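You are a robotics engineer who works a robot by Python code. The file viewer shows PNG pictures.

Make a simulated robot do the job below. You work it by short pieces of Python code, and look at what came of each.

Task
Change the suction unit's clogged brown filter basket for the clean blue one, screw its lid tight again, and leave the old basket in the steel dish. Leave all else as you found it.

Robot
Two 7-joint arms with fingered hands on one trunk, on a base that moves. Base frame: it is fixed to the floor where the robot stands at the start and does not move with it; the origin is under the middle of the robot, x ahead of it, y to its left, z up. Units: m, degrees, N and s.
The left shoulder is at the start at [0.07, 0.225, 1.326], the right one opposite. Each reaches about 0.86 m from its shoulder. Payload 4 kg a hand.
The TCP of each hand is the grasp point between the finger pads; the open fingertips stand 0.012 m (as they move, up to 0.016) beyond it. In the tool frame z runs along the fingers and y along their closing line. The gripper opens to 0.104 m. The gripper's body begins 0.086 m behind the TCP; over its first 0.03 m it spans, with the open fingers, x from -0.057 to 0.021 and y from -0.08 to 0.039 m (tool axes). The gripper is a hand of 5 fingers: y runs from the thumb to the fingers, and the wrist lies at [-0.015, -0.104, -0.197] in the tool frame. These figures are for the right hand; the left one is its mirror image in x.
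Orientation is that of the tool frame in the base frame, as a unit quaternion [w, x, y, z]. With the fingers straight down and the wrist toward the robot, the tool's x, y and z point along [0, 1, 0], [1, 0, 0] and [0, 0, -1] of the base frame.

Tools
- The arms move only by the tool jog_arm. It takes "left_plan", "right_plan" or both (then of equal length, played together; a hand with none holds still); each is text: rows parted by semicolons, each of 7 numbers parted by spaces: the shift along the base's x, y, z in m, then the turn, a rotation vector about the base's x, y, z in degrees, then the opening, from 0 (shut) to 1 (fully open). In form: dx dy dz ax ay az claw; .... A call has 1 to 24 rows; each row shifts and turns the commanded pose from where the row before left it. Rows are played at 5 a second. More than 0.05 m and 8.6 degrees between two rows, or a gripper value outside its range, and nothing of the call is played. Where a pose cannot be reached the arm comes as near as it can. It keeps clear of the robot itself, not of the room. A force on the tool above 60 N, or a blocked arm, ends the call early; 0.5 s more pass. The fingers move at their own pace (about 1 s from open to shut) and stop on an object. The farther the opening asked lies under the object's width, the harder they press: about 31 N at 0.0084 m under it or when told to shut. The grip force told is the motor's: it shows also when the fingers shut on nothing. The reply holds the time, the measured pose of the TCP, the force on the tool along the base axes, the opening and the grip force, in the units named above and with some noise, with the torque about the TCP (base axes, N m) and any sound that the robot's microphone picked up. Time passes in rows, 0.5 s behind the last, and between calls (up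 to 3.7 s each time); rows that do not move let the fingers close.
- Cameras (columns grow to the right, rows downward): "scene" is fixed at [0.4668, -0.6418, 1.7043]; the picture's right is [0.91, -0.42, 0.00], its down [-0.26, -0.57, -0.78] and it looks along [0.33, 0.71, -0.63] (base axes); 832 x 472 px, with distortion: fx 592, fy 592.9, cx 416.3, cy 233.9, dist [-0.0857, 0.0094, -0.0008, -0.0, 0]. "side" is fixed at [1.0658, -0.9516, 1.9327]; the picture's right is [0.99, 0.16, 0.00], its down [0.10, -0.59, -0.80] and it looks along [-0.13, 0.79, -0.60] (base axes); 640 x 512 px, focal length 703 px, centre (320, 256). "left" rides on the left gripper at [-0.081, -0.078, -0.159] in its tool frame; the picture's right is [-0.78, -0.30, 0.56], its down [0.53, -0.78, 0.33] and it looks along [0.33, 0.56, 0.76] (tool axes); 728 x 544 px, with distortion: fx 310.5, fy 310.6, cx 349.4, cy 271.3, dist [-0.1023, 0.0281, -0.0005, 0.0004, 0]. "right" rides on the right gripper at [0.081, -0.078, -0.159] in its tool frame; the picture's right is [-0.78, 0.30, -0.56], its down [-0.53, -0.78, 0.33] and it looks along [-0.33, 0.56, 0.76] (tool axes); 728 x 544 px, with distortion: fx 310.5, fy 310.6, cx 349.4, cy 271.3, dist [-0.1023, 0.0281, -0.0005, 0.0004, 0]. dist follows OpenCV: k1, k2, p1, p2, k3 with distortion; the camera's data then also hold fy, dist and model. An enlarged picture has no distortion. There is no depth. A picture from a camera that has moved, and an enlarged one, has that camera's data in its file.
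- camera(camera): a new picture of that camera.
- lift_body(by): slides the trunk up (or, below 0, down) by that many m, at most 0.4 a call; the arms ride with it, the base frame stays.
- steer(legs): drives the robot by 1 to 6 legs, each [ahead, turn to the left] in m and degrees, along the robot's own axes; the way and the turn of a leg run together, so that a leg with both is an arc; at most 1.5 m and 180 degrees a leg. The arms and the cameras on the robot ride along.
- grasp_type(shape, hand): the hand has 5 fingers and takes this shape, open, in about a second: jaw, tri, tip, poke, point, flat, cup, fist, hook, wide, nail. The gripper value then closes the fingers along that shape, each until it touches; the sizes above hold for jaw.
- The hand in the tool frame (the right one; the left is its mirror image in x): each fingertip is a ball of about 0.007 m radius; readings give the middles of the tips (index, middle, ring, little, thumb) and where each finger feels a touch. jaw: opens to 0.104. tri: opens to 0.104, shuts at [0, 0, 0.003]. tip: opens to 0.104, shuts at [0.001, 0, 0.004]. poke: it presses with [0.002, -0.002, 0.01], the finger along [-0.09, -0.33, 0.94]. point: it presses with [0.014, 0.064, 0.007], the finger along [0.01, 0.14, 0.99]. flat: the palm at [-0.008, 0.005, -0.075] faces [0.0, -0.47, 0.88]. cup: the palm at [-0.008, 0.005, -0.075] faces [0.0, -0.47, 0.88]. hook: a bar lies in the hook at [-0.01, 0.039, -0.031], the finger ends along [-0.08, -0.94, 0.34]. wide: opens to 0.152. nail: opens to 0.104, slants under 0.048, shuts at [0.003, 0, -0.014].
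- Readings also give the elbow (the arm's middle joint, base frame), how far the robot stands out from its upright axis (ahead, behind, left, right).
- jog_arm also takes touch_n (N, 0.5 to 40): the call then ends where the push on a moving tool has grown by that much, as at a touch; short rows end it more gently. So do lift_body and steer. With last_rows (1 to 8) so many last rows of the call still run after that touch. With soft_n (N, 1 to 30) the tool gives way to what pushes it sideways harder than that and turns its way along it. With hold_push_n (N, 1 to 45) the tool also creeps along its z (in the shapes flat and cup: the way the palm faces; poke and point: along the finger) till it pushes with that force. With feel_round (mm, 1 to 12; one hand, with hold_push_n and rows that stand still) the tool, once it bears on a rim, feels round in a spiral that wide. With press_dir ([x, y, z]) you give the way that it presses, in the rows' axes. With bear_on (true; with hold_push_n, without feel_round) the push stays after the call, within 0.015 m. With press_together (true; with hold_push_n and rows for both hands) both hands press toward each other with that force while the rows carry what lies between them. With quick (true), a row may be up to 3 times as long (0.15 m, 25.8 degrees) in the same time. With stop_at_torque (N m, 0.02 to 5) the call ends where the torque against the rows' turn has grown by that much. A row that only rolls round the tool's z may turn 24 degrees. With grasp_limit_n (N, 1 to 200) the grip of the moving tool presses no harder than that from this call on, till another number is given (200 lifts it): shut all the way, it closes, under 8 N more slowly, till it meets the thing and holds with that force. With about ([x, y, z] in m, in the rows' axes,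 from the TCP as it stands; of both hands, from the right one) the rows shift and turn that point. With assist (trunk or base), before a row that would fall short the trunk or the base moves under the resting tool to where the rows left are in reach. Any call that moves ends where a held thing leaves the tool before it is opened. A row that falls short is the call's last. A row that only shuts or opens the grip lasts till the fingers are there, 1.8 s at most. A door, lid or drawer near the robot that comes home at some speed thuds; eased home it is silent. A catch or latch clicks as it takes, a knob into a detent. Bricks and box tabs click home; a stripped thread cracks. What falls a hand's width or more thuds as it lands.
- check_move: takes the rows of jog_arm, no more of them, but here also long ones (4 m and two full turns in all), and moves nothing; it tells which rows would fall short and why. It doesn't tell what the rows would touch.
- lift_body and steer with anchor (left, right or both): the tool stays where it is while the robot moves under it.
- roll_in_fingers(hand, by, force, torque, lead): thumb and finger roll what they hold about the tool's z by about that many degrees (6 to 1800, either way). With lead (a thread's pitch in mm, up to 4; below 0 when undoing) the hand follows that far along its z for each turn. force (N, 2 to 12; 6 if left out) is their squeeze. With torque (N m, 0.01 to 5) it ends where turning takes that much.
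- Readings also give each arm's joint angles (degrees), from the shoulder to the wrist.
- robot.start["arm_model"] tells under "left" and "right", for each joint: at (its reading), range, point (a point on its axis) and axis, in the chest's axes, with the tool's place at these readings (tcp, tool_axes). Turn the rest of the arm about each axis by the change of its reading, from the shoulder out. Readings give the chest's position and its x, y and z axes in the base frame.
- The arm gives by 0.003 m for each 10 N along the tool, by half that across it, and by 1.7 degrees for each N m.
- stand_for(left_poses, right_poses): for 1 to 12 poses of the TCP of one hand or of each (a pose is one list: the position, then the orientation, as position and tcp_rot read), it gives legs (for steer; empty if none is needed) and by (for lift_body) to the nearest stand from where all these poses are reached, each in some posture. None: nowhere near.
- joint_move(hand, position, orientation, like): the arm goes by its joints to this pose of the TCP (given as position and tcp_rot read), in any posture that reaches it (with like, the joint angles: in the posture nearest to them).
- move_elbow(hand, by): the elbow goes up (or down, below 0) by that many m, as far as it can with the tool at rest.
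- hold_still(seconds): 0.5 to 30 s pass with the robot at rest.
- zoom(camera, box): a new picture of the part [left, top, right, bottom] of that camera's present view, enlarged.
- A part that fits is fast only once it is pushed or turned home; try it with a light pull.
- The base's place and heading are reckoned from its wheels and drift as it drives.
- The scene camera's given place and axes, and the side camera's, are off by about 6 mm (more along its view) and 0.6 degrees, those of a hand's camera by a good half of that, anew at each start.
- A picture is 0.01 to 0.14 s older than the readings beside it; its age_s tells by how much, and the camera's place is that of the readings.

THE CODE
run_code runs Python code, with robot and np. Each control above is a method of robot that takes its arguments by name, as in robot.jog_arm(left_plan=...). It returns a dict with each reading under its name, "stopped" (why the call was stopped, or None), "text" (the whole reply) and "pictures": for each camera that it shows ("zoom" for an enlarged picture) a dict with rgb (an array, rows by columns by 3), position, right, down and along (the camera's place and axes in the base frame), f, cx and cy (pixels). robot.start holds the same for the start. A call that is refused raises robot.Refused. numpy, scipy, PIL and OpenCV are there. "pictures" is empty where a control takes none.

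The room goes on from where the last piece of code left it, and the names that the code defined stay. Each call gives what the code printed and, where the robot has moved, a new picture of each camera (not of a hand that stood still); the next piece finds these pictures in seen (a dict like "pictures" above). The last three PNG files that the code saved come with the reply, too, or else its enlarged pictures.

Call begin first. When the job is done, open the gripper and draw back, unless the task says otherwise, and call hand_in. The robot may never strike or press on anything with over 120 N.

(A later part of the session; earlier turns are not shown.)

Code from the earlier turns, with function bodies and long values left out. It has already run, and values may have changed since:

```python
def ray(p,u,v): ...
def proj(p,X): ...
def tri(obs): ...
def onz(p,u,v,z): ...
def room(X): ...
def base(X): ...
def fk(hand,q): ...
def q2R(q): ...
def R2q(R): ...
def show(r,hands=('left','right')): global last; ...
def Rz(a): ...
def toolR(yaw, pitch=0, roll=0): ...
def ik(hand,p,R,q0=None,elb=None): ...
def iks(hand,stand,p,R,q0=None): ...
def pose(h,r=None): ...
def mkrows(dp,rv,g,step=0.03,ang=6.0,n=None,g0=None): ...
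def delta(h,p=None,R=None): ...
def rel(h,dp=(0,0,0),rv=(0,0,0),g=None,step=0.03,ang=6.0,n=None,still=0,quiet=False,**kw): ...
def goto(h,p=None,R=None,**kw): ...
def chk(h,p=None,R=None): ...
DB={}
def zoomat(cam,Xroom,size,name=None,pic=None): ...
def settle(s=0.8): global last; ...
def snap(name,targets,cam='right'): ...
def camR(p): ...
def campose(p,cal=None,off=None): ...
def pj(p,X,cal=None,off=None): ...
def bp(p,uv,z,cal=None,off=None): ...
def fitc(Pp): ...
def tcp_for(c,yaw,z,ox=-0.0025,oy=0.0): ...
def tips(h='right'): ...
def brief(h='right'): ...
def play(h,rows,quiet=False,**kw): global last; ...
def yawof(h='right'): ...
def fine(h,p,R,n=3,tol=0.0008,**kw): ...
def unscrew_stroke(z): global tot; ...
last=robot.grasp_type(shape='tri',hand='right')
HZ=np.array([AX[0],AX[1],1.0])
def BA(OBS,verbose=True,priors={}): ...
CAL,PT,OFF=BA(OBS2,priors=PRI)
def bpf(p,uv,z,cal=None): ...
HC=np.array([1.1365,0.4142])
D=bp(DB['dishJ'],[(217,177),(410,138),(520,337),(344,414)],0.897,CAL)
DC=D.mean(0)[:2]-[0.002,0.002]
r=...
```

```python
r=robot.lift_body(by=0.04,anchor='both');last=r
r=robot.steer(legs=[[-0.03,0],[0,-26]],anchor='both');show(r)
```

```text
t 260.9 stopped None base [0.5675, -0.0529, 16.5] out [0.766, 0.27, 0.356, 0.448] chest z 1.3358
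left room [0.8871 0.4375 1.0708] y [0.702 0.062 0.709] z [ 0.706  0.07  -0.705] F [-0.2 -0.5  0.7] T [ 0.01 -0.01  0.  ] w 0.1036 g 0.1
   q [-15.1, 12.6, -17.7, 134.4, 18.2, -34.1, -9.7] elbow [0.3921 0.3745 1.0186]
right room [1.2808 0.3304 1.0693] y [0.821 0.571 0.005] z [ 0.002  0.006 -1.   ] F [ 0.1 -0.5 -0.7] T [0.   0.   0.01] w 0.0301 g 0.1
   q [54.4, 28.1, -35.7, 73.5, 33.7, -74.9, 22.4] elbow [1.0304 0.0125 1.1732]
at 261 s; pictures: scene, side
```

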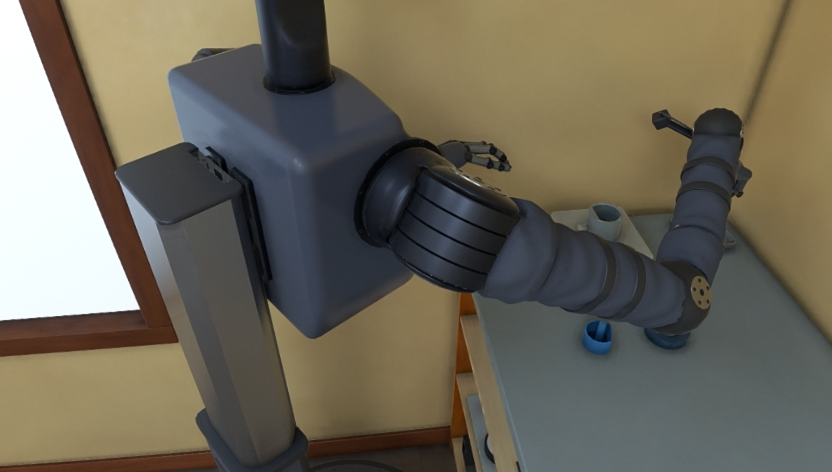

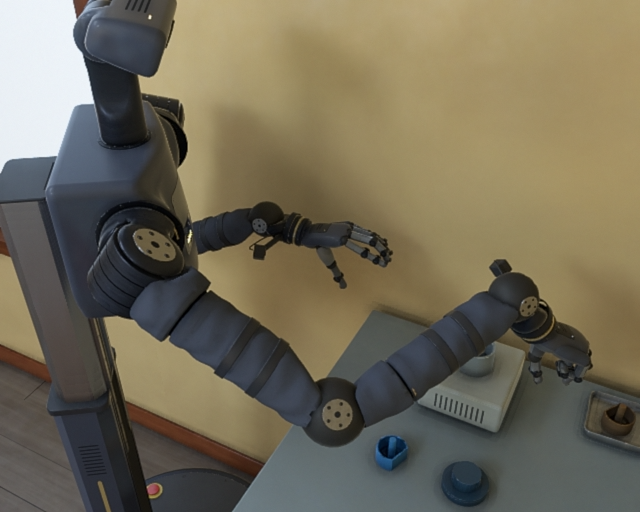

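```python
goto('right',[1.19,0.35,1.07],toolR(50),step=0.025,g=0.5);snap('M',{'h':(HZ,200)})
goto('right',[HC[0],HC[1],1.06],toolR(75),step=0.025);snap('N',{'h':(HZ,200)})
goto('right',[1.09,0.27,1.06],toolR(100),step=0.025,quiet=True)
goto('right',[1.0616,0.1964,0.99],toolR(130),step=0.025);snap('O',{'blue':([1.0616,0.1964,0.915],170)})
show(last,('right',))
```

```text
p [1.1875 0.3498 1.0705] yaw 49.9 z [ 0.002 -0.    -1.   ] F [0.2 0.4 0.2] T [-0.01  0.02  0.03] w 0.05 g 0.1 stop None
M cam in tool [ 0.0813 -0.0768 -0.1594]
p [1.1378 0.4159 1.0603] yaw 75.3 z [ 0.002 -0.004 -1.   ] F [ 0.4  0.  -0.4] T [-0.03 -0.04  0.02] w 0.05 g 0.1 stop None
N cam in tool [ 0.0818 -0.0793 -0.1594]
p [1.0629 0.1952 0.9909] yaw 129.7 z [-0.003 -0.002 -1.   ] F [-0.8 -0.5  0.4] T [0.01 0.03 0.01] w 0.0501 g 0.0 stop None
O cam in tool [ 0.0827 -0.0773 -0.1577]
t 269.4 stopped None base [0.5675, -0.0529, 16.5] out [0.525, 0.27, 0.355, 0.552] chest z 1.3358
right room [1.0629 0.1949 0.9909] y [-0.638  0.77   0.001] z [-0.003 -0.002 -1.   ] F [-0.1 -0.3 -0.6] T [-0.03  0.02  0.02] w 0.0501 g 0.1
   q [29.4, 50.3, -32.3, 99.1, 90.8, -83.3, -66.2] elbow [ 0.984  -0.1435  1.1539]
at 269 s; pictures: scene, right, side, 309_zoom.png, 313_zoom.png, 318_zoom.png
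```

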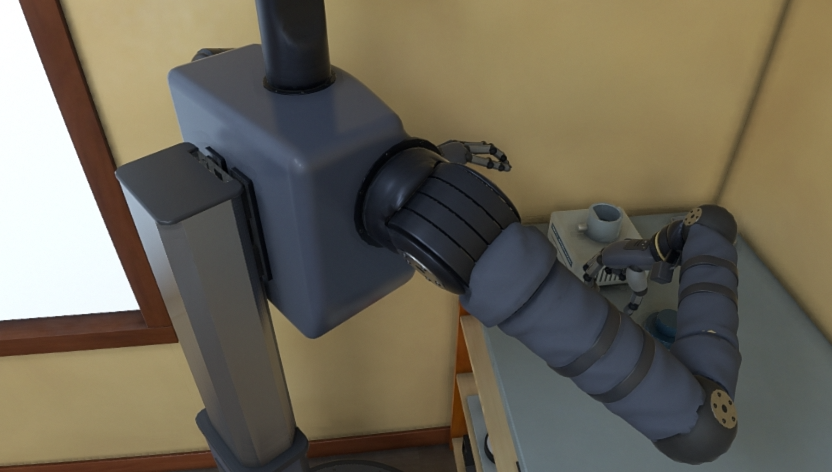

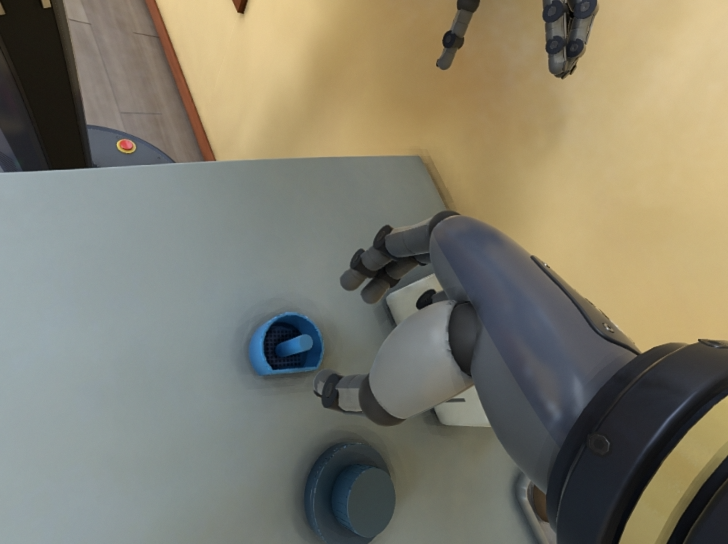

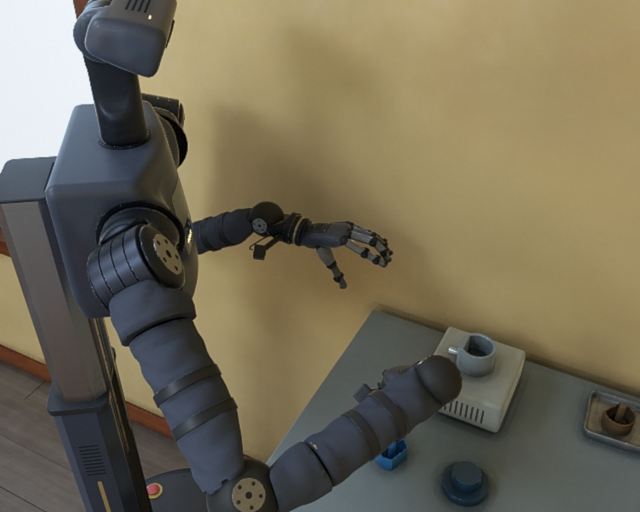

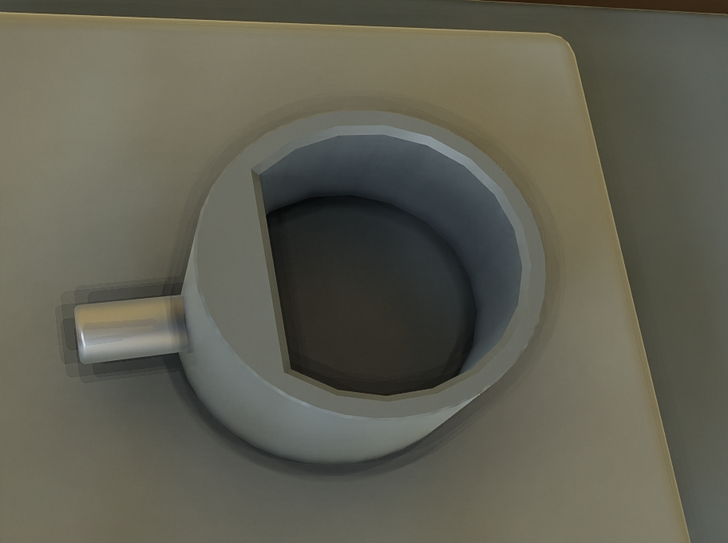

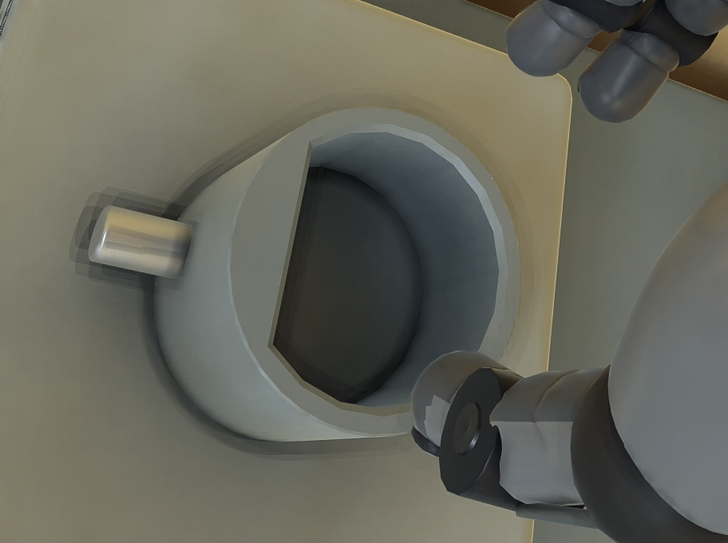

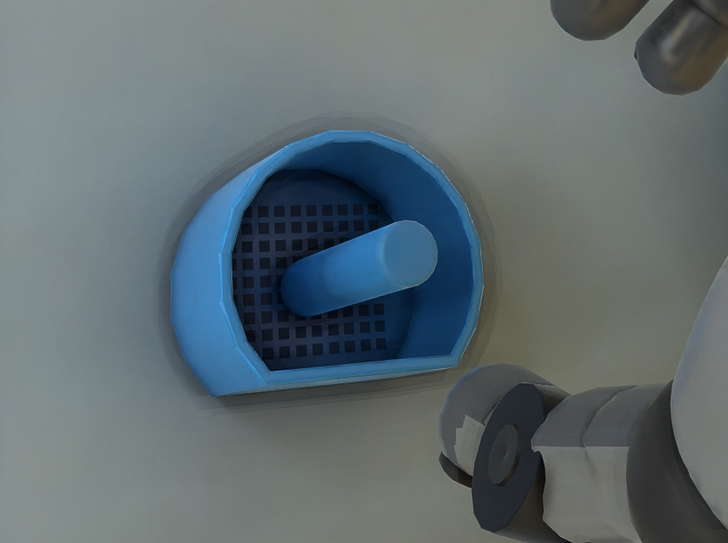

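```python
def dshape(c_a,c_b,arc,p,z):
    A=bp(p,[c_a,c_b],z,CAL);Pp=np.r_[A,bp(p,arc,z,CAL)];c=fitc(Pp)
    m=A.mean(0)[:2]-c[:2];d=A[0,:2]-A[1,:2];n=np.array([d[1],-d[0]]);n/=np.linalg.norm(n)
    if n@m<0:n=-n
    return 'c',c,'normal %.1f'%np.degrees(np.arctan2(n[1],n[0])),'flat dist %.4f len %.4f'%(n@m,np.linalg.norm(d)),A
print(dshape((251,170),(285,372),[(390,126),(450,149),(505,199),(531,264),(512,332),(443,389),(387,401)],DB['hM'],1.007))
print(dshape((309,141),(268,346),[(390,124),(465,167),(506,258),(484,347),(380,415),(338,408)],DB['hN'],1.007))
B=DB['blueO']
for z in (0.930,0.933,0.936,0.939):
    print(z,bp(B,[(410,253)],z,CAL),dshape((267,386),(458,367),[(220,255),(240,190),(330,130),(410,145),(468,207),(484,285)],B,z-0.022)[:5], bp(B,[(216,396)],z-0.052,CAL))
print(fitc(bp(B,[(383,255),(408,220),(438,255),(412,287)],0.934,CAL)))
```

```text
('c', array([1.1374, 0.4147, 0.03  , 0.0002]), 'normal 180.0', 'flat dist 0.0216 len 0.0416', array([[1.1158, 0.4354, 1.007 ],
       [1.1158, 0.3939, 1.007 ]]))
('c', array([1.1361, 0.4141, 0.0299, 0.0003]), 'normal -180.0', 'flat dist 0.0213 len 0.0417', array([[1.1148, 0.435 , 1.007 ],
       [1.1148, 0.3933, 1.007 ]]))
0.93 [[1.0615 0.1971 0.93  ]] ('c', array([1.0613, 0.197 , 0.0282, 0.0002]), 'normal -21.4', 'flat dist 0.0201 len 0.0397', array([[1.0729, 0.1715, 0.908 ],
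       [1.0874, 0.2084, 0.908 ]])) [[1.073 0.172 0.878]]
0.933 [[1.0613 0.1956 0.933 ]] ('c', array([1.0612, 0.1956, 0.0278, 0.0002]), 'normal -21.4', 'flat dist 0.0199 len 0.0392', array([[1.0726, 0.1704, 0.911 ],
       [1.0869, 0.2068, 0.911 ]])) [[1.0727 0.171  0.881 ]]
0.936 [[1.0612 0.194  0.936 ]] ('c', array([1.061 , 0.1942, 0.0275, 0.0002]), 'normal -21.4', 'flat dist 0.0196 len 0.0387', array([[1.0723, 0.1693, 0.914 ],
       [1.0864, 0.2053, 0.914 ]])) [[1.0725 0.17   0.884 ]]
0.939 [[1.061  0.1925 0.939 ]] ('c', array([1.0608, 0.1928, 0.0271, 0.0002]), 'normal -21.4', 'flat dist 0.0194 len 0.0382', array([[1.072 , 0.1682, 0.917 ],
       [1.0859, 0.2037, 0.917 ]])) [[1.0722 0.1691 0.887 ]]
[1.0614 0.1952 0.0057 0.0002]
at 269 s; pictures: none, as the robot has not moved
```

```python
BC=np.array([1.0614,0.196])
fine('right',[BC[0],BC[1],0.95],toolR(130),g=0.27,step=0.012)
r=rel('right',dp=[0,0,-0.022],step=0.003,touch_n=3,still=1)
fine('right',[BC[0],BC[1],0.927],toolR(130),n=2)
b=zoomat('right',[BC[0],BC[1],0.915],200)
r=rel('right',g=0.0,still=5,grasp_limit_n=10);tips()
b=zoomat('right',[BC[0],BC[1],0.915],200);show(last,('right',))
```

```text
p [1.0616 0.1975 0.9502] yaw 130.1 z [ 0.006  0.006 -1.   ] F [0.  0.5 0.7] T [0.02 0.02 0.01] w 0.0264 g 0.0 stop None
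p [1.0624 0.1959 0.9284] yaw 130.1 z [ 0.006  0.006 -1.   ] F [ 0.3 -0.2 -0.3] T [-0.04  0.02 -0.02] w 0.0264 g 0.0 stop None
p [1.0615 0.1954 0.9284] yaw 130.1 z [-0.002 -0.001 -1.   ] F [-0.2  1.1  0. ] T [0.01 0.03 0.01] w 0.0264 g 0.0 stop None
p [1.0614 0.1955 0.9285] yaw 130.1 z [-0.002 -0.001 -1.   ] F [0.7 0.  0.2] T [0.04 0.03 0.  ] w 0.0048 g 8.5 stop None
tips [[0.0089, 0.0076, 0.0035], [-0.0093, 0.007, 0.0032], [-0.0241, -0.0062, -0.0635], [-0.0364, -0.0068, -0.0696], [-0.0003, -0.0105, 0.0037]] touch [[0.0064, 0.0037, 0.0038], [-0.006, 0.0039, 0.003], None, None, [0.0014, -0.0047, 0.0028]]
t 278.4 stopped None base [0.5675, -0.0529, 16.5] out [0.524, 0.27, 0.355, 0.539] chest z 1.3358
right room [1.0614 0.1955 0.9285] y [-0.645  0.765  0.   ] z [-0.002 -0.001 -1.   ] F [0.7 0.  0.2] T [0.04 0.03 0.  ] w 0.0048 g 8.5
   q [25.8, 47.1, -34.6, 92.6, 87.5, -78.9, -73.3] elbow [ 0.9702 -0.1332  1.1365]
at 278 s; pictures: scene, right, side, 327_zoom.png, 330_zoom.png
```

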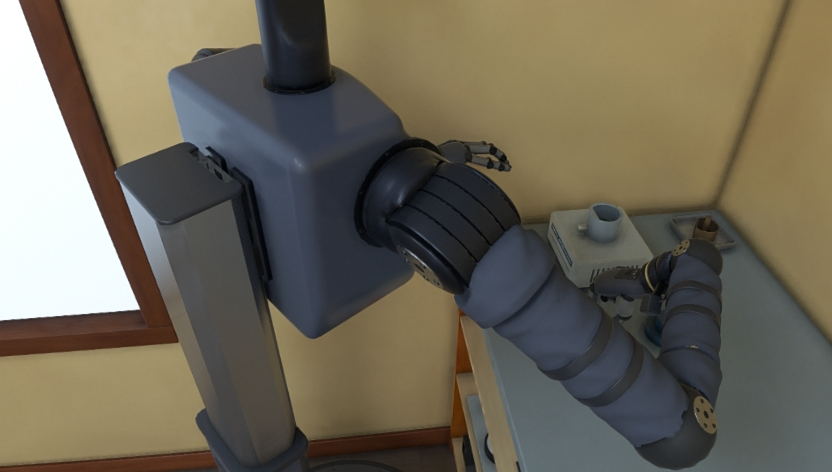

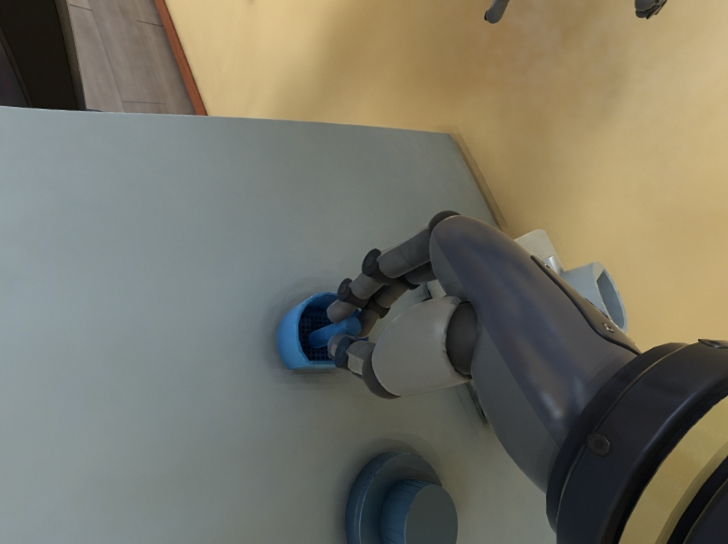

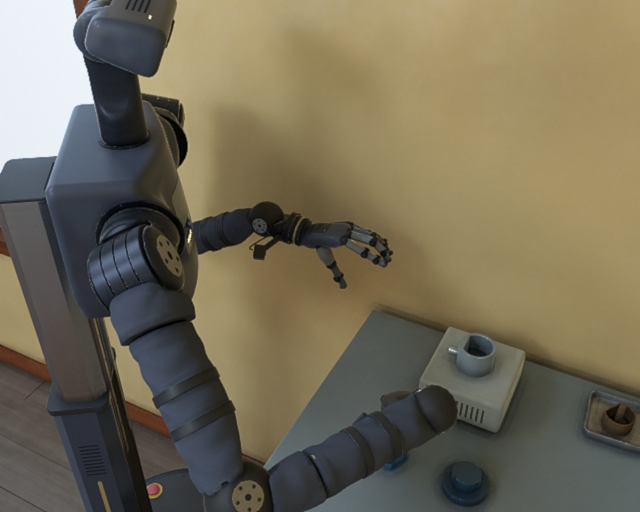

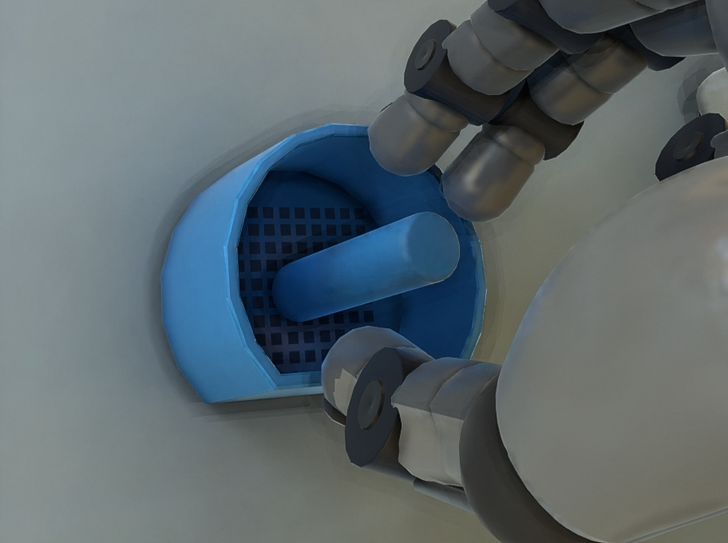

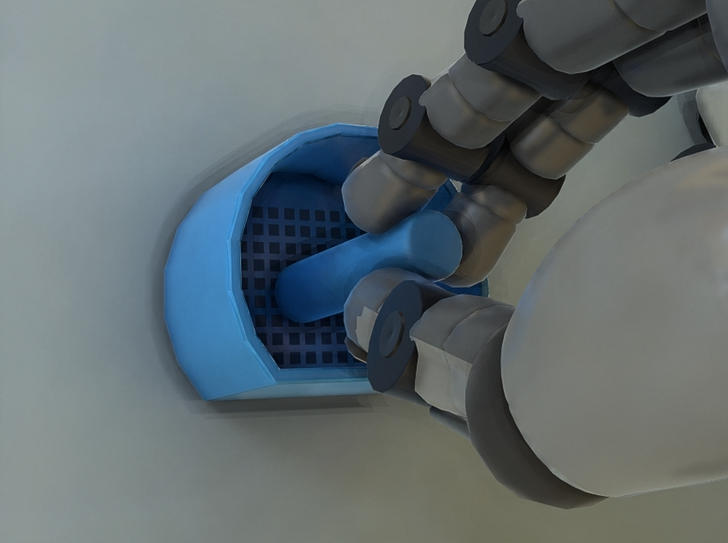

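```python
rel('right',dp=[0,0,0.012],step=0.004,still=1);tips()
rel('right',rv=[0,0,-100],ang=5,still=2);tips();show(last,('right',))
fine('right',[BC[0],BC[1],0.937],toolR(30),n=2)
r=rel('right',dp=[0,0,-0.014],step=0.001,touch_n=2);tips()
b=zoomat('right',[BC[0],BC[1],0.915],200)
```

```text
p [1.0618 0.1949 0.9389] yaw 130.1 z [-0.002 -0.001 -1.   ] F [-0.2  0.  -0.2] T [ 0.01 -0.04 -0.02] w 0.0038 g 7.0 stop None
tips [[0.0089, 0.0076, 0.0035], [-0.0093, 0.007, 0.0032], [-0.0253, -0.0049, -0.0665], [-0.0373, -0.0063, -0.0701], [-0.0003, -0.0105, 0.0037]] touch [[0.0047, 0.0039, 0.004], [-0.0051, 0.0036, 0.0028], None, None, [0.0014, -0.0047, 0.0032]]
p [1.0609 0.1962 0.9392] yaw 29.7 z [-0.003 -0.001 -1.   ] F [-0.7 -0.5 -0.2] T [ 0.   -0.03  0.  ] w 0.0055 g 9.7 stop None
tips [[0.0096, 0.0074, 0.0034], [-0.0081, 0.0059, 0.0031], [-0.0253, -0.0049, -0.0665], [-0.0373, -0.0063, -0.0701], [0.0012, -0.0113, 0.0017]] touch [[0.0062, 0.0041, 0.0034], [-0.0044, 0.003, 0.003], None, None, [0.002, -0.0048, 0.0028]]
t 284.1 stopped None base [0.5675, -0.0529, 16.5] out [0.508, 0.27, 0.355, 0.488] chest z 1.3362
right room [1.0609 0.1962 0.9392] y [ 0.868  0.496 -0.003] z [-0.003 -0.001 -1.   ] F [-0.7 -0.5 -0.2] T [ 0.   -0.03  0.  ] w 0.0055 g 9.7
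   q [0.9, 35.4, -20.4, 123.1, 11.4, -78.2, 39.7] elbow [ 0.8666 -0.1465  1.0611]
p [1.0606 0.1957 0.9381] yaw 30.4 z [-0.001  0.009 -1.   ] F [-0.1  0.5  0. ] T [ 0.01  0.   -0.01] w 0.0034 g 10.5 stop None
  >> ["stopped in row 13 (right hand): the force on the tool changed by as much as was asked; the commanded pose now lies on the row's line, as far along as the tool got"]
p [1.0614 0.1954 0.9276] yaw 30.4 z [-0.001  0.009 -1.   ] F [ 0.4 -0.1  0.3] T [ 0.01 -0.03 -0.01] w 0.0034 g 10.1 stop stopped in row 13 (right hand): the force on the tool changed by as much as was asked; the commanded pose now lies on the row's line, as far along as the tool got
tips [[0.0093, 0.0076, 0.0035], [-0.0093, 0.0062, 0.0033], [-0.0253, -0.0049, -0.0665], [-0.0373, -0.0063, -0.0701], [0.0014, -0.01, 0.0023]] touch [[0.005, 0.005, 0.0045], [-0.005, 0.0036, 0.006], None, None, [0.0011, -0.0039, 0.0035]]
at 289 s; pictures: scene, right, side, 338_zoom.png
```

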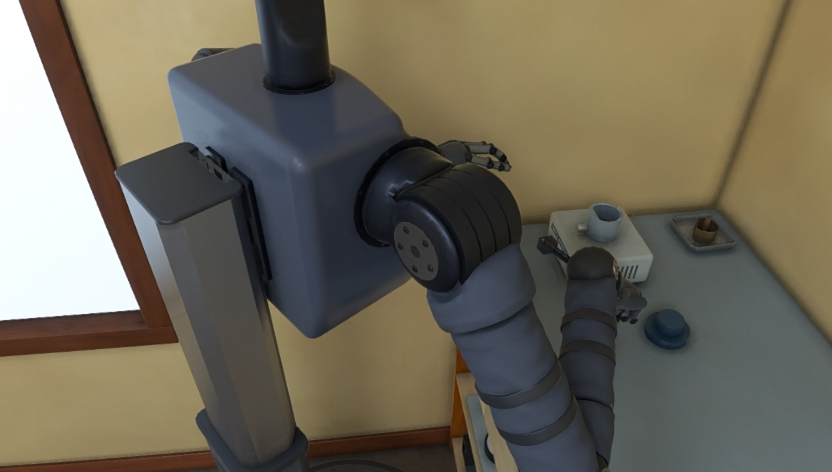

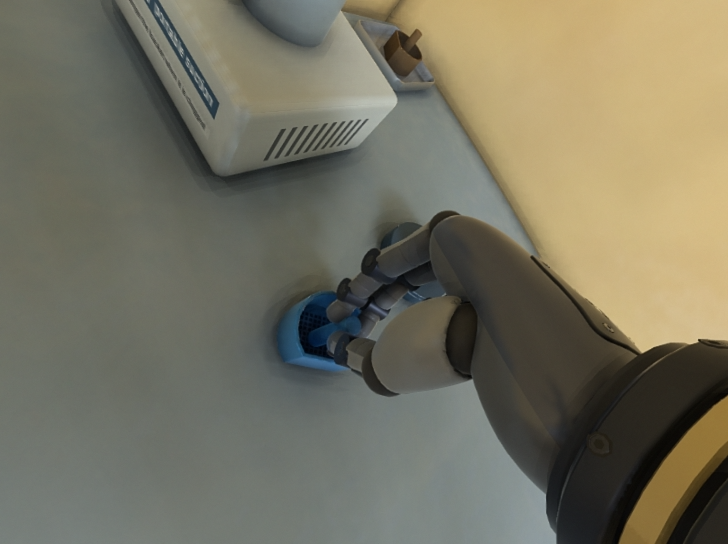

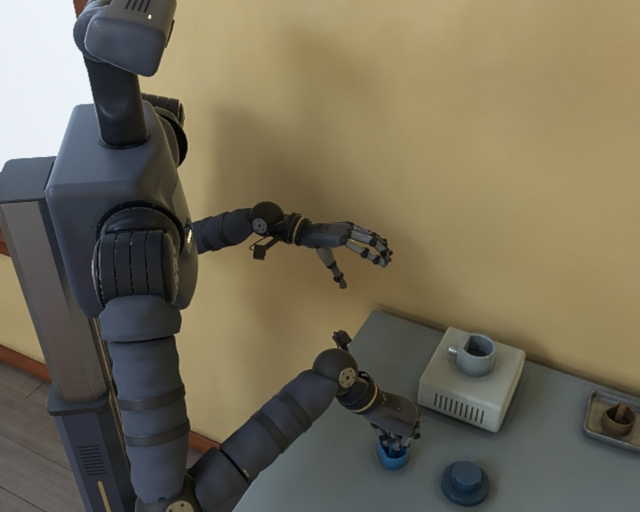

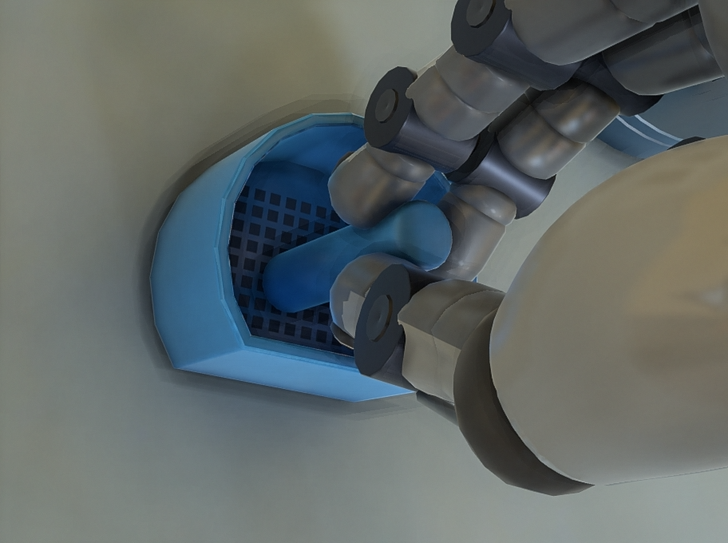

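```python
rel('right',g=0.28,still=3);tips()
rel('right',dp=[0,0,0.04],step=0.008,quiet=True)
goto('right',[BC[0],BC[1],0.985],toolR(116),g=0.5,step=0.02);snap('P',{'blue':([BC[0],BC[1],0.915],170)})
```

```text
p [1.0616 0.1954 0.9273] yaw 30.4 z [-0.001  0.009 -1.   ] F [-0.1 -0.6  1. ] T [-0.02 -0.02  0.01] w 0.0298 g 0.0 stop None
tips [[0.0091, 0.0216, 0.0046], [-0.0085, 0.0214, 0.0043], [-0.025, -0.0073, -0.0549], [-0.036, -0.0083, -0.0618], [-0.0001, -0.0221, 0.0035]] touch None
p [1.0622 0.1955 0.9863] yaw 116.2 z [ 0.005 -0.002 -1.   ] F [-0.1  0.1  0.8] T [ 0.02 -0.02 -0.02] w 0.0514 g 0.1 stop None
P cam in tool [ 0.0804 -0.0781 -0.1575]
at 296 s; pictures: scene, right, side, 345_zoom.png
```

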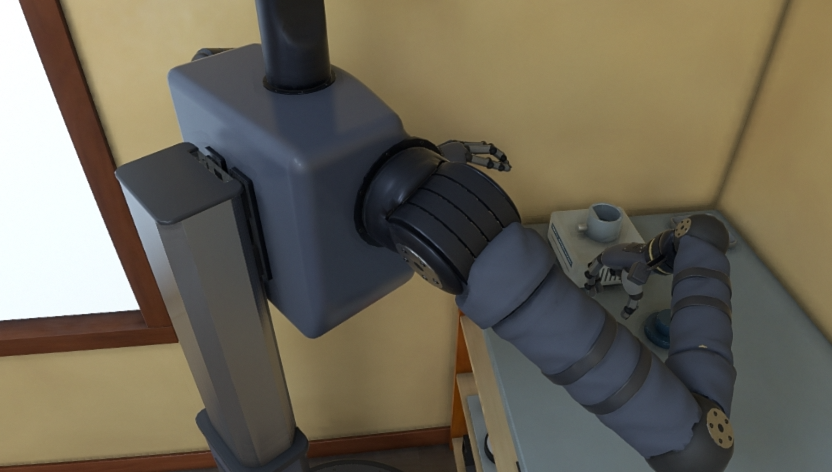

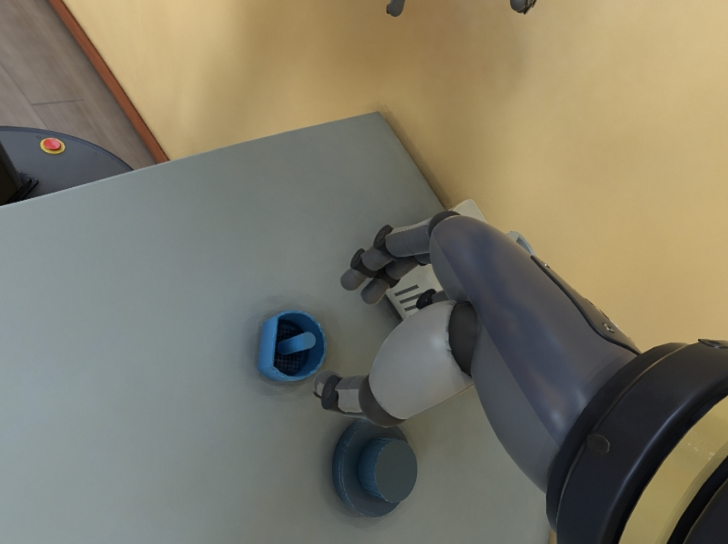

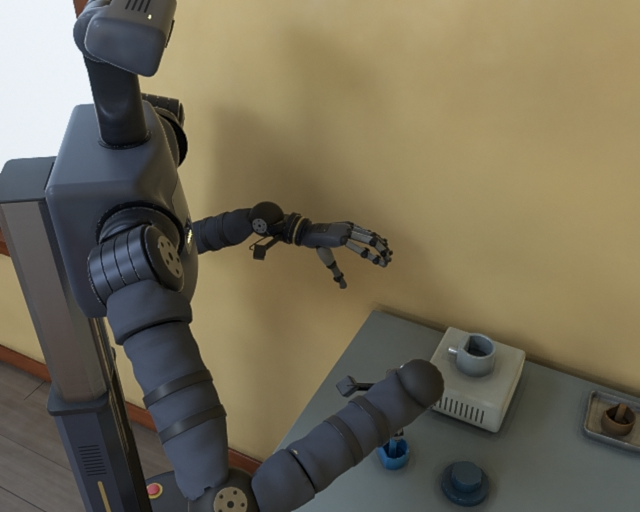

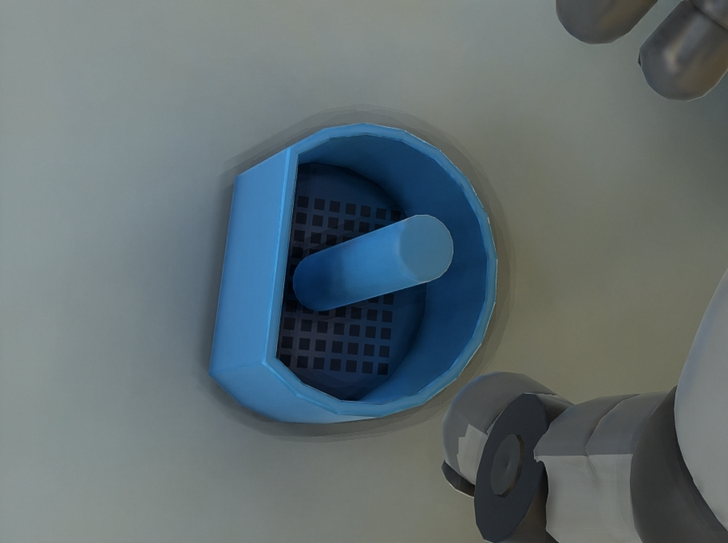

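```python
B=DB['blueP']
res=dshape((290,148),(266,362),[(360,124),(405,128),(444,153),(496,255),(494,305),(450,380),(380,416),(340,414)],B,0.911);print(res)
print(bp(B,[(426,248)],0.933,CAL),bp(B,[(236,176),(209,373)],0.881,CAL))
BC=res[1][:2].copy();nrm=float(res[2].split()[1]);gy=75+((nrm-180)%360);print(BC,nrm,gy)
fine('right',[BC[0],BC[1],0.95],toolR(gy),g=0.27,step=0.012)
r=rel('right',dp=[0,0,-0.021],step=0.003,touch_n=3,still=1)
fine('right',[BC[0],BC[1],0.9285],toolR(gy),n=2)
b=zoomat('right',[BC[0],BC[1],0.915],200)
r=rel('right',g=0.0,still=4,grasp_limit_n=8);tips()
r=rel('right',g=0.0,still=4,grasp_limit_n=200);tips()
b=zoomat('right',[BC[0],BC[1],0.915],200)
```

```text
('c', array([1.0616, 0.1978, 0.0275, 0.0003]), 'normal -133.8', 'flat dist 0.0190 len 0.0392', array([[1.0343, 0.1977, 0.911 ],
       [1.0625, 0.1706, 0.911 ]]))
[[1.062  0.1977 0.933 ]] [[1.0338 0.198  0.881 ]
 [1.062  0.1705 0.881 ]]
[1.0616 0.1978] -133.8 121.19999999999999
p [1.062  0.1966 0.9494] yaw 120.9 z [-0.005  0.002 -1.   ] F [-0.3 -0.6  0.1] T [-0.01 -0.01  0.02] w 0.0274 g 0.1 stop None
p [1.061  0.1975 0.9287] yaw 120.9 z [-0.006 -0.001 -1.   ] F [-0.3 -0.2 -0.4] T [0.03 0.02 0.02] w 0.0274 g 0.1 stop None
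p [1.0611 0.1975 0.9287] yaw 121.0 z [ 0.005 -0.002 -1.   ] F [-0.7  0.1 -0.7] T [-0.01  0.01  0.01] w 0.0274 g 0.0 stop None
p [1.0611 0.1975 0.9287] yaw 121.0 z [ 0.005 -0.002 -1.   ] F [-0.3 -1.  -0.3] T [-0.    0.01 -0.01] w 0.0022 g 8.3 stop None
tips [[0.0096, 0.0089, 0.0044], [-0.0084, 0.0065, 0.0039], [-0.0243, -0.0058, -0.0639], [-0.0378, -0.0068, -0.0707], [-0.0005, -0.0086, 0.0026]] touch [[0.0047, 0.0058, 0.0045], [-0.0036, 0.0041, 0.0051], None, None, [0.0002, -0.0039, 0.0031]]
  >> ['stopped in row 5 (right hand): the held thing left the tool; the commanded pose is now the measured one']
p [1.0629 0.198  0.9279] yaw 121.0 z [ 0.005 -0.002 -1.   ] F [-0.3 -0.2  0.2] T [0.   0.02 0.  ] w 0.0 g 30.9 stop stopped in row 5 (right hand): the held thing left the tool; the commanded pose is now the measured one
tips [[0.0081, 0.0017, 0.0021], [-0.0105, -0.0089, -0.0037], [-0.0255, -0.0038, -0.0653], [-0.0364, -0.0063, -0.0696], [0.0004, 0.0073, -0.0042]] touch None
at 306 s; pictures: scene, right, side, 353_zoom.png, 357_zoom.png
```

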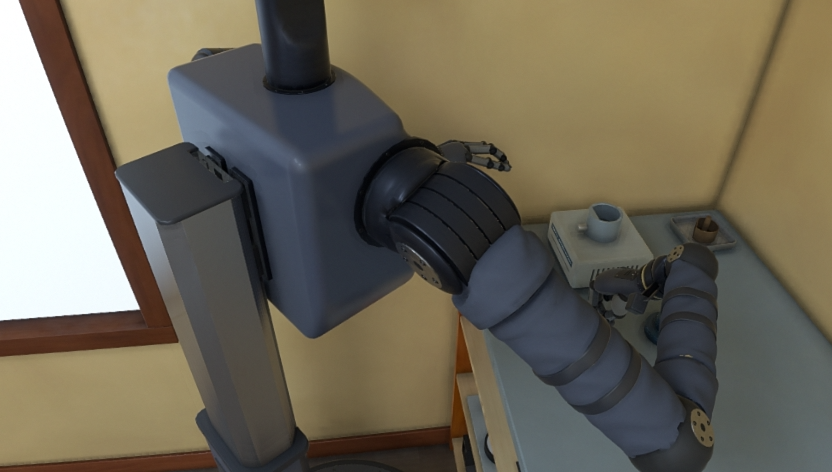

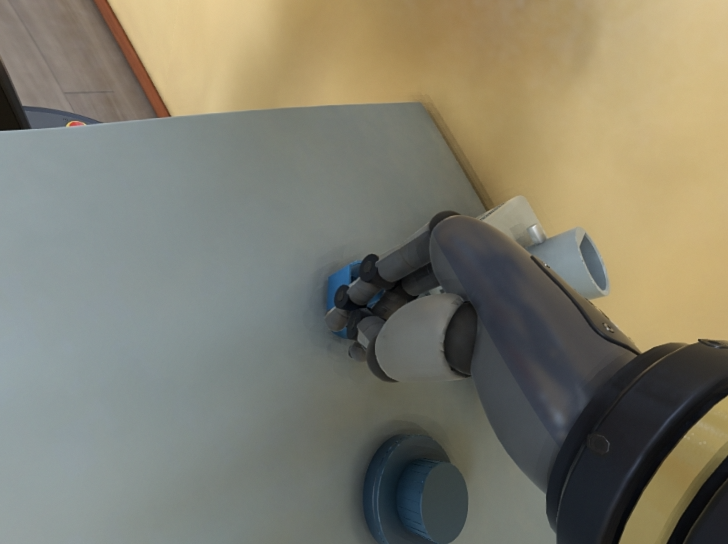

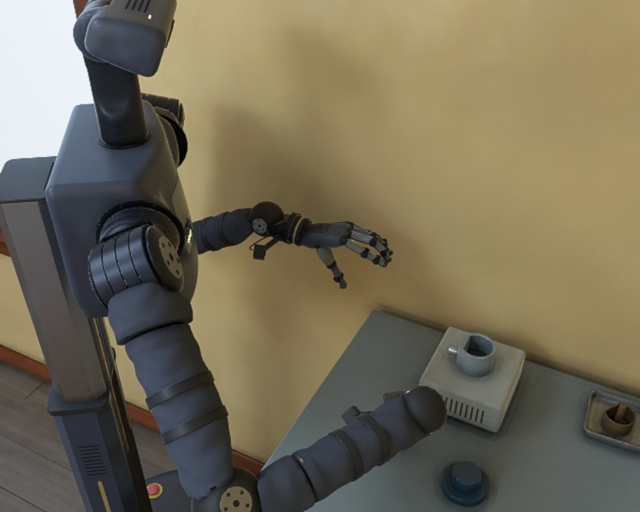

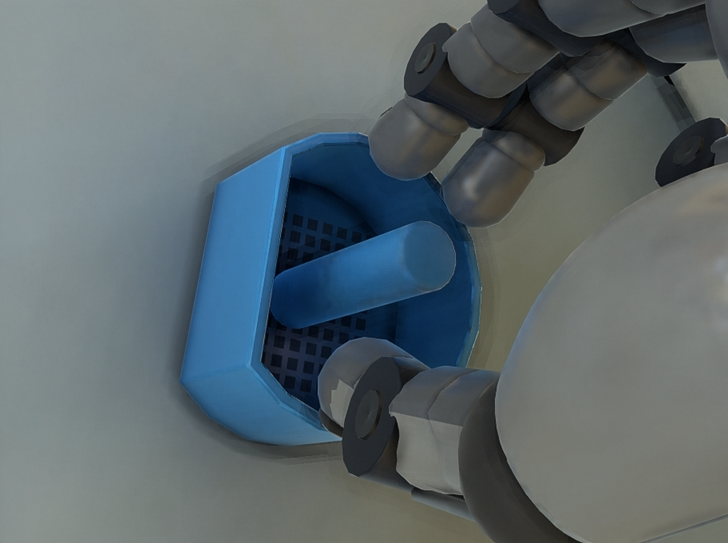

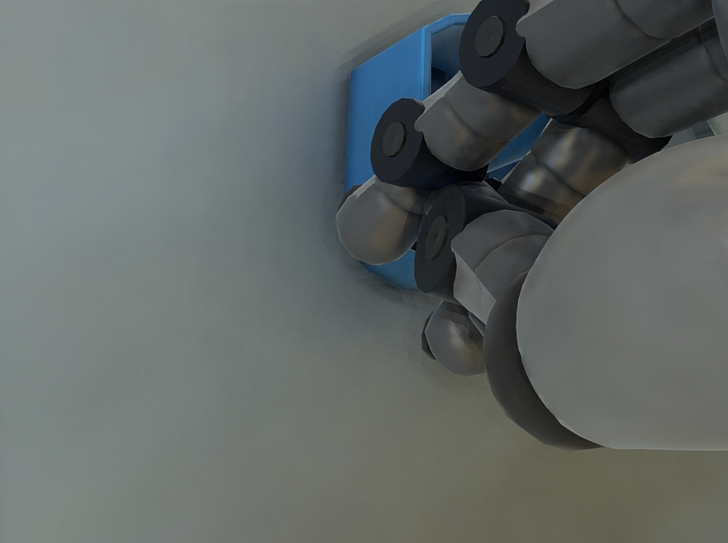

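```python
rel('right',dp=[0,0,0.06],step=0.005,touch_n=4);tips()
rel('right',g=0.5,still=3,grasp_limit_n=9)
snap('Q',{'blue':([BC[0]-0.015,BC[1]+0.035,0.915],200)})
```

```text
p [1.062  0.1956 0.9882] yaw 121.0 z [ 0.006  0.001 -1.   ] F [ 0.4  0.3 -0.3] T [0.01 0.01 0.  ] w 0.0 g 30.7 stop None
tips [[0.0091, 0.0017, 0.0032], [-0.0105, -0.0089, -0.0037], [-0.0255, -0.0038, -0.0653], [-0.0364, -0.0063, -0.0696], [0.001, 0.0084, -0.0031]] touch None
p [1.0619 0.1954 0.9877] yaw 121.0 z [ 0.005 -0.002 -1.   ] F [ 0.4 -0.3  0.6] T [-0.02 -0.01 -0.01] w 0.0515 g 0.0 stop None
Q cam in tool [ 0.0802 -0.0768 -0.1583]
at 311 s; pictures: scene, right, side, 363_zoom.png
```

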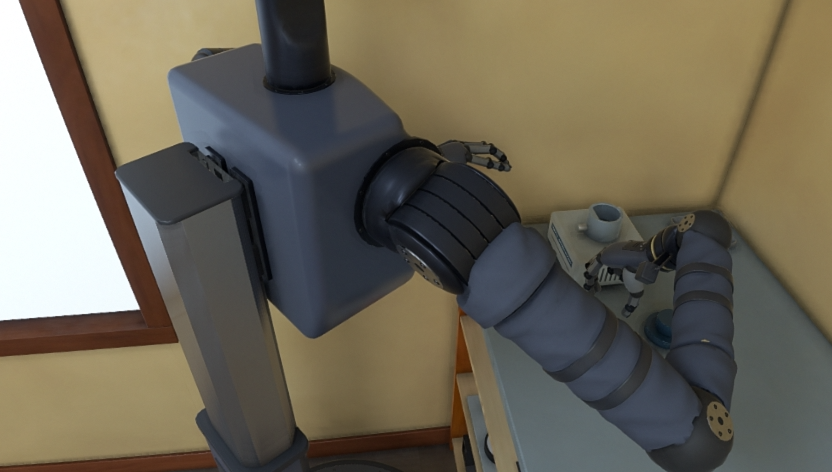

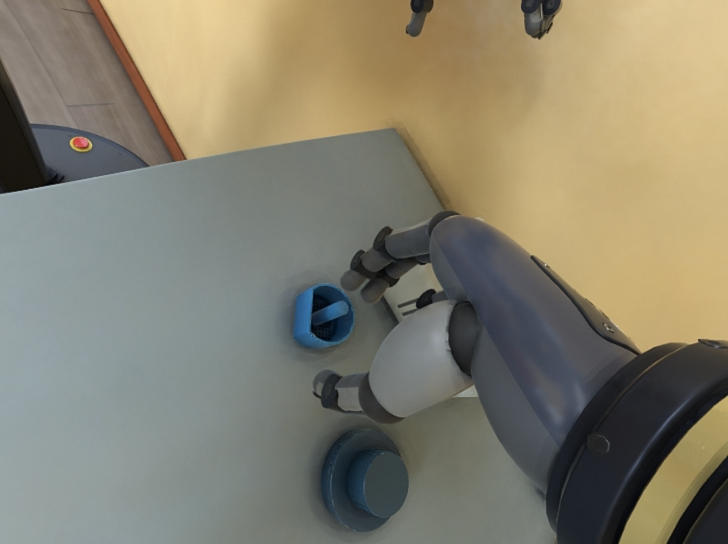

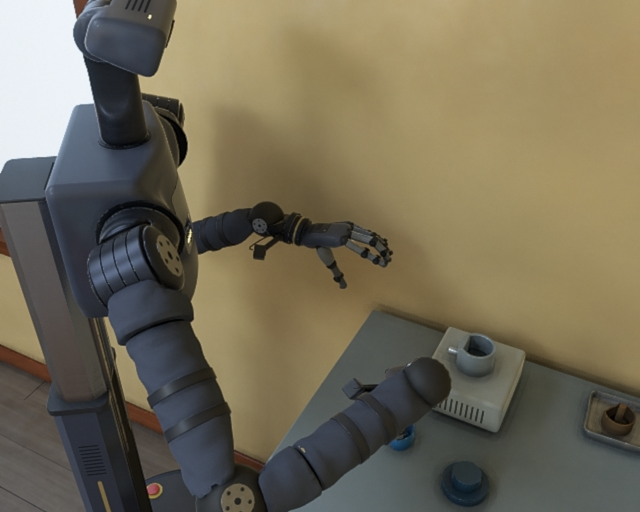

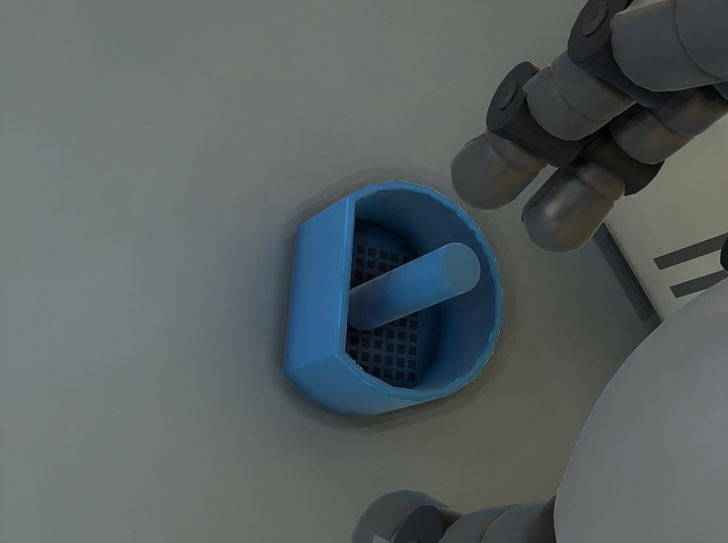

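```python
B=DB['blueQ']
res=dshape((350,196),(337,354),[(378,183),(405,181),(435,189),(490,243),(504,290),(497,336),(440,397),(405,400)],B,0.911);print(res)
print(bp(B,[(460,267)],0.933,CAL),bp(B,[(298,226),(283,374)],0.881,CAL))
BC=res[1][:2].copy();nrm=float(res[2].split()[1]);gy=75+((nrm-180)%360);print(BC,nrm,gy)
goto('right',[BC[0],BC[1],0.985],toolR(gy),g=0.27,step=0.015)
fine('right',[BC[0],BC[1],0.955],toolR(gy),step=0.012)
settle();b=zoomat('right',[BC[0],BC[1],0.915],200)
```

```text
('c', array([1.0559, 0.2423, 0.0276, 0.0003]), 'normal -129.5', 'flat dist 0.0193 len 0.0394', array([[1.0285, 0.2399, 0.911 ],
       [1.0589, 0.2149, 0.911 ]]))
[[1.056 0.242 0.933]] [[1.0281 0.2401 0.881 ]
 [1.0588 0.2149 0.881 ]]
[1.0559 0.2423] -129.5 125.5
p [1.0568 0.2452 0.987 ] yaw 125.7 z [-0.001 -0.003 -1.   ] F [-1.  -0.4  0.4] T [-0.05  0.02  0.  ] w 0.0293 g 0.0 stop None
p [1.0558 0.2426 0.9572] yaw 125.6 z [-0.008 -0.002 -1.   ] F [ 0.6 -0.6  0.1] T [-0.02  0.02  0.  ] w 0.0276 g 0.0 stop None
at 316 s; pictures: scene, right, side, 371_zoom.png
```

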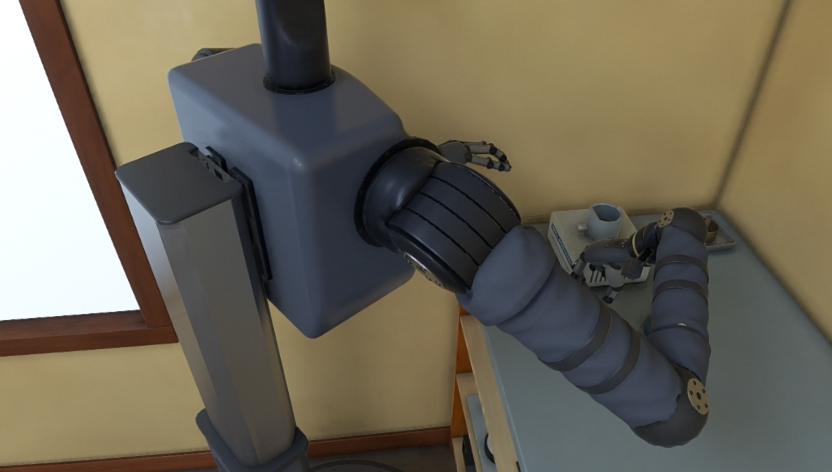

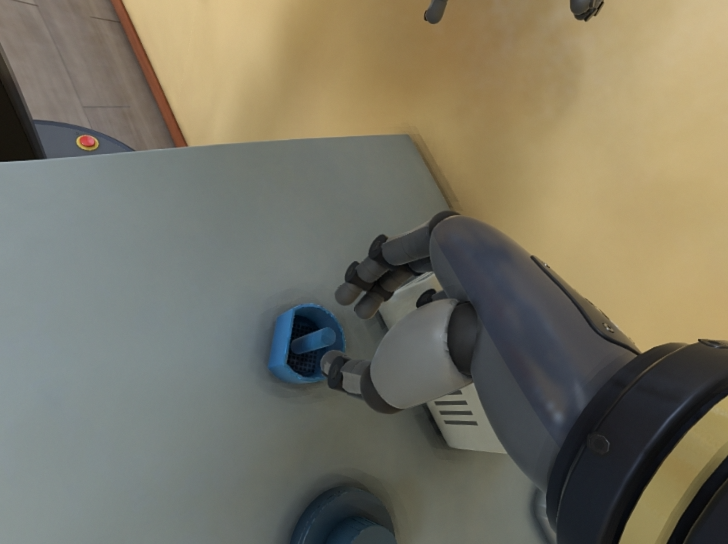

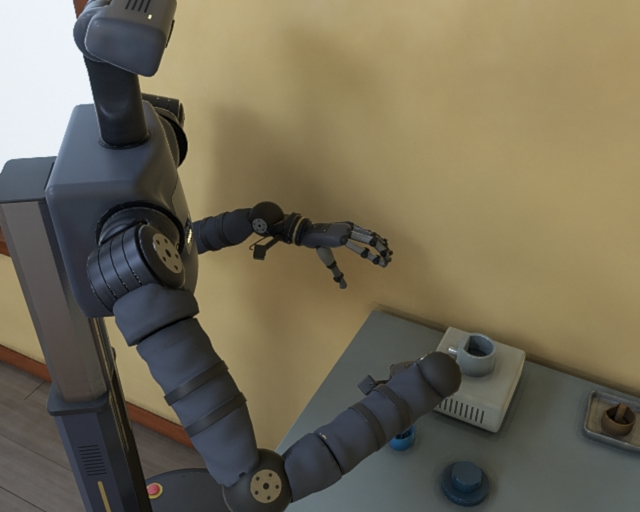

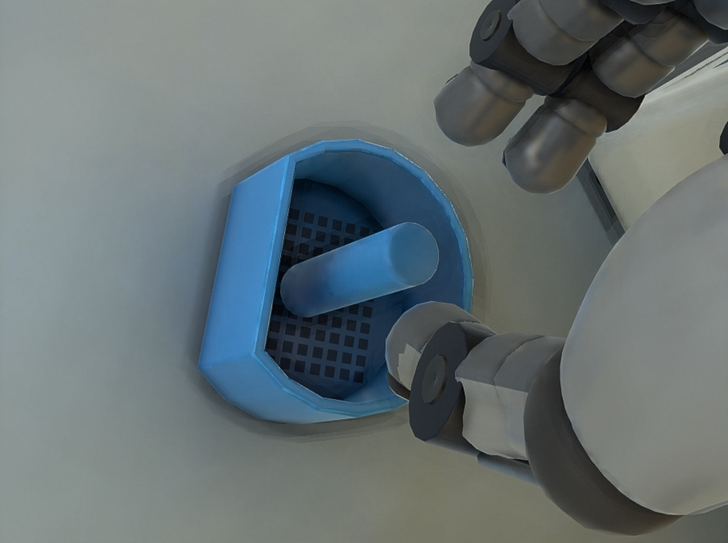

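```python
print(bp(b,[(414,254)],0.933,CAL))
r=rel('right',dp=[0,0,-0.027],step=0.003,touch_n=3,still=1)
if not r['stopped']:
    fine('right',[BC[0],BC[1],0.9285],toolR(gy),n=2)
    r=rel('right',g=0.0,still=6,grasp_limit_n=7);tips()
    b0=zoomat('right',[BC[0],BC[1],0.915],200)
    rel('right',dp=[0,0,0.02],step=0.004,still=3);tips()
    b=zoomat('right',pose('right')[0]-[0,0,0.0135],200)
```

```text
[[1.0559 0.2413 0.933 ]]
p [1.0551 0.2424 0.9283] yaw 125.6 z [-0.008 -0.002 -1.   ] F [ 0.2 -0.7 -0.5] T [0.01 0.03 0.  ] w 0.0276 g 0.0 stop None
p [1.056  0.2429 0.9286] yaw 125.7 z [ 0.003 -0.005 -1.   ] F [-0.2  0.  -0.1] T [-0.01 -0.01  0.02] w 0.0276 g 0.0 stop None
p [1.0563 0.2428 0.9282] yaw 125.7 z [ 0.002 -0.004 -1.   ] F [0.4 0.6 0.1] T [ 0.02 -0.03  0.02] w 0.0037 g 5.2 stop None
tips [[0.0087, 0.0083, 0.0043], [-0.0089, 0.0057, 0.0033], [-0.0244, -0.0065, -0.0633], [-0.0372, -0.0056, -0.0691], [-0.0001, -0.0116, 0.0035]] touch [[0.0053, 0.0042, 0.0043], [-0.0046, 0.0027, 0.0042], None, None, [-0.0007, -0.0063, 0.0021]]
p [1.056  0.2412 0.9475] yaw 125.7 z [ 0.003 -0.005 -1.   ] F [-0.3 -0.7 -1.2] T [0.01 0.03 0.  ] w 0.0045 g 5.4 stop None
tips [[0.0093, 0.0066, 0.0039], [-0.0087, 0.0059, 0.0025], [-0.025, -0.004, -0.0639], [-0.0372, -0.0056, -0.0691], [-0.0001, -0.0116, 0.0035]] touch [[0.0044, 0.0039, 0.0045], [-0.0037, 0.0029, 0.0033], None, None, [-0.0001, -0.0062, 0.0034]]
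at 324 s; pictures: scene, right, side, 377_zoom.png, 380_zoom.png
```

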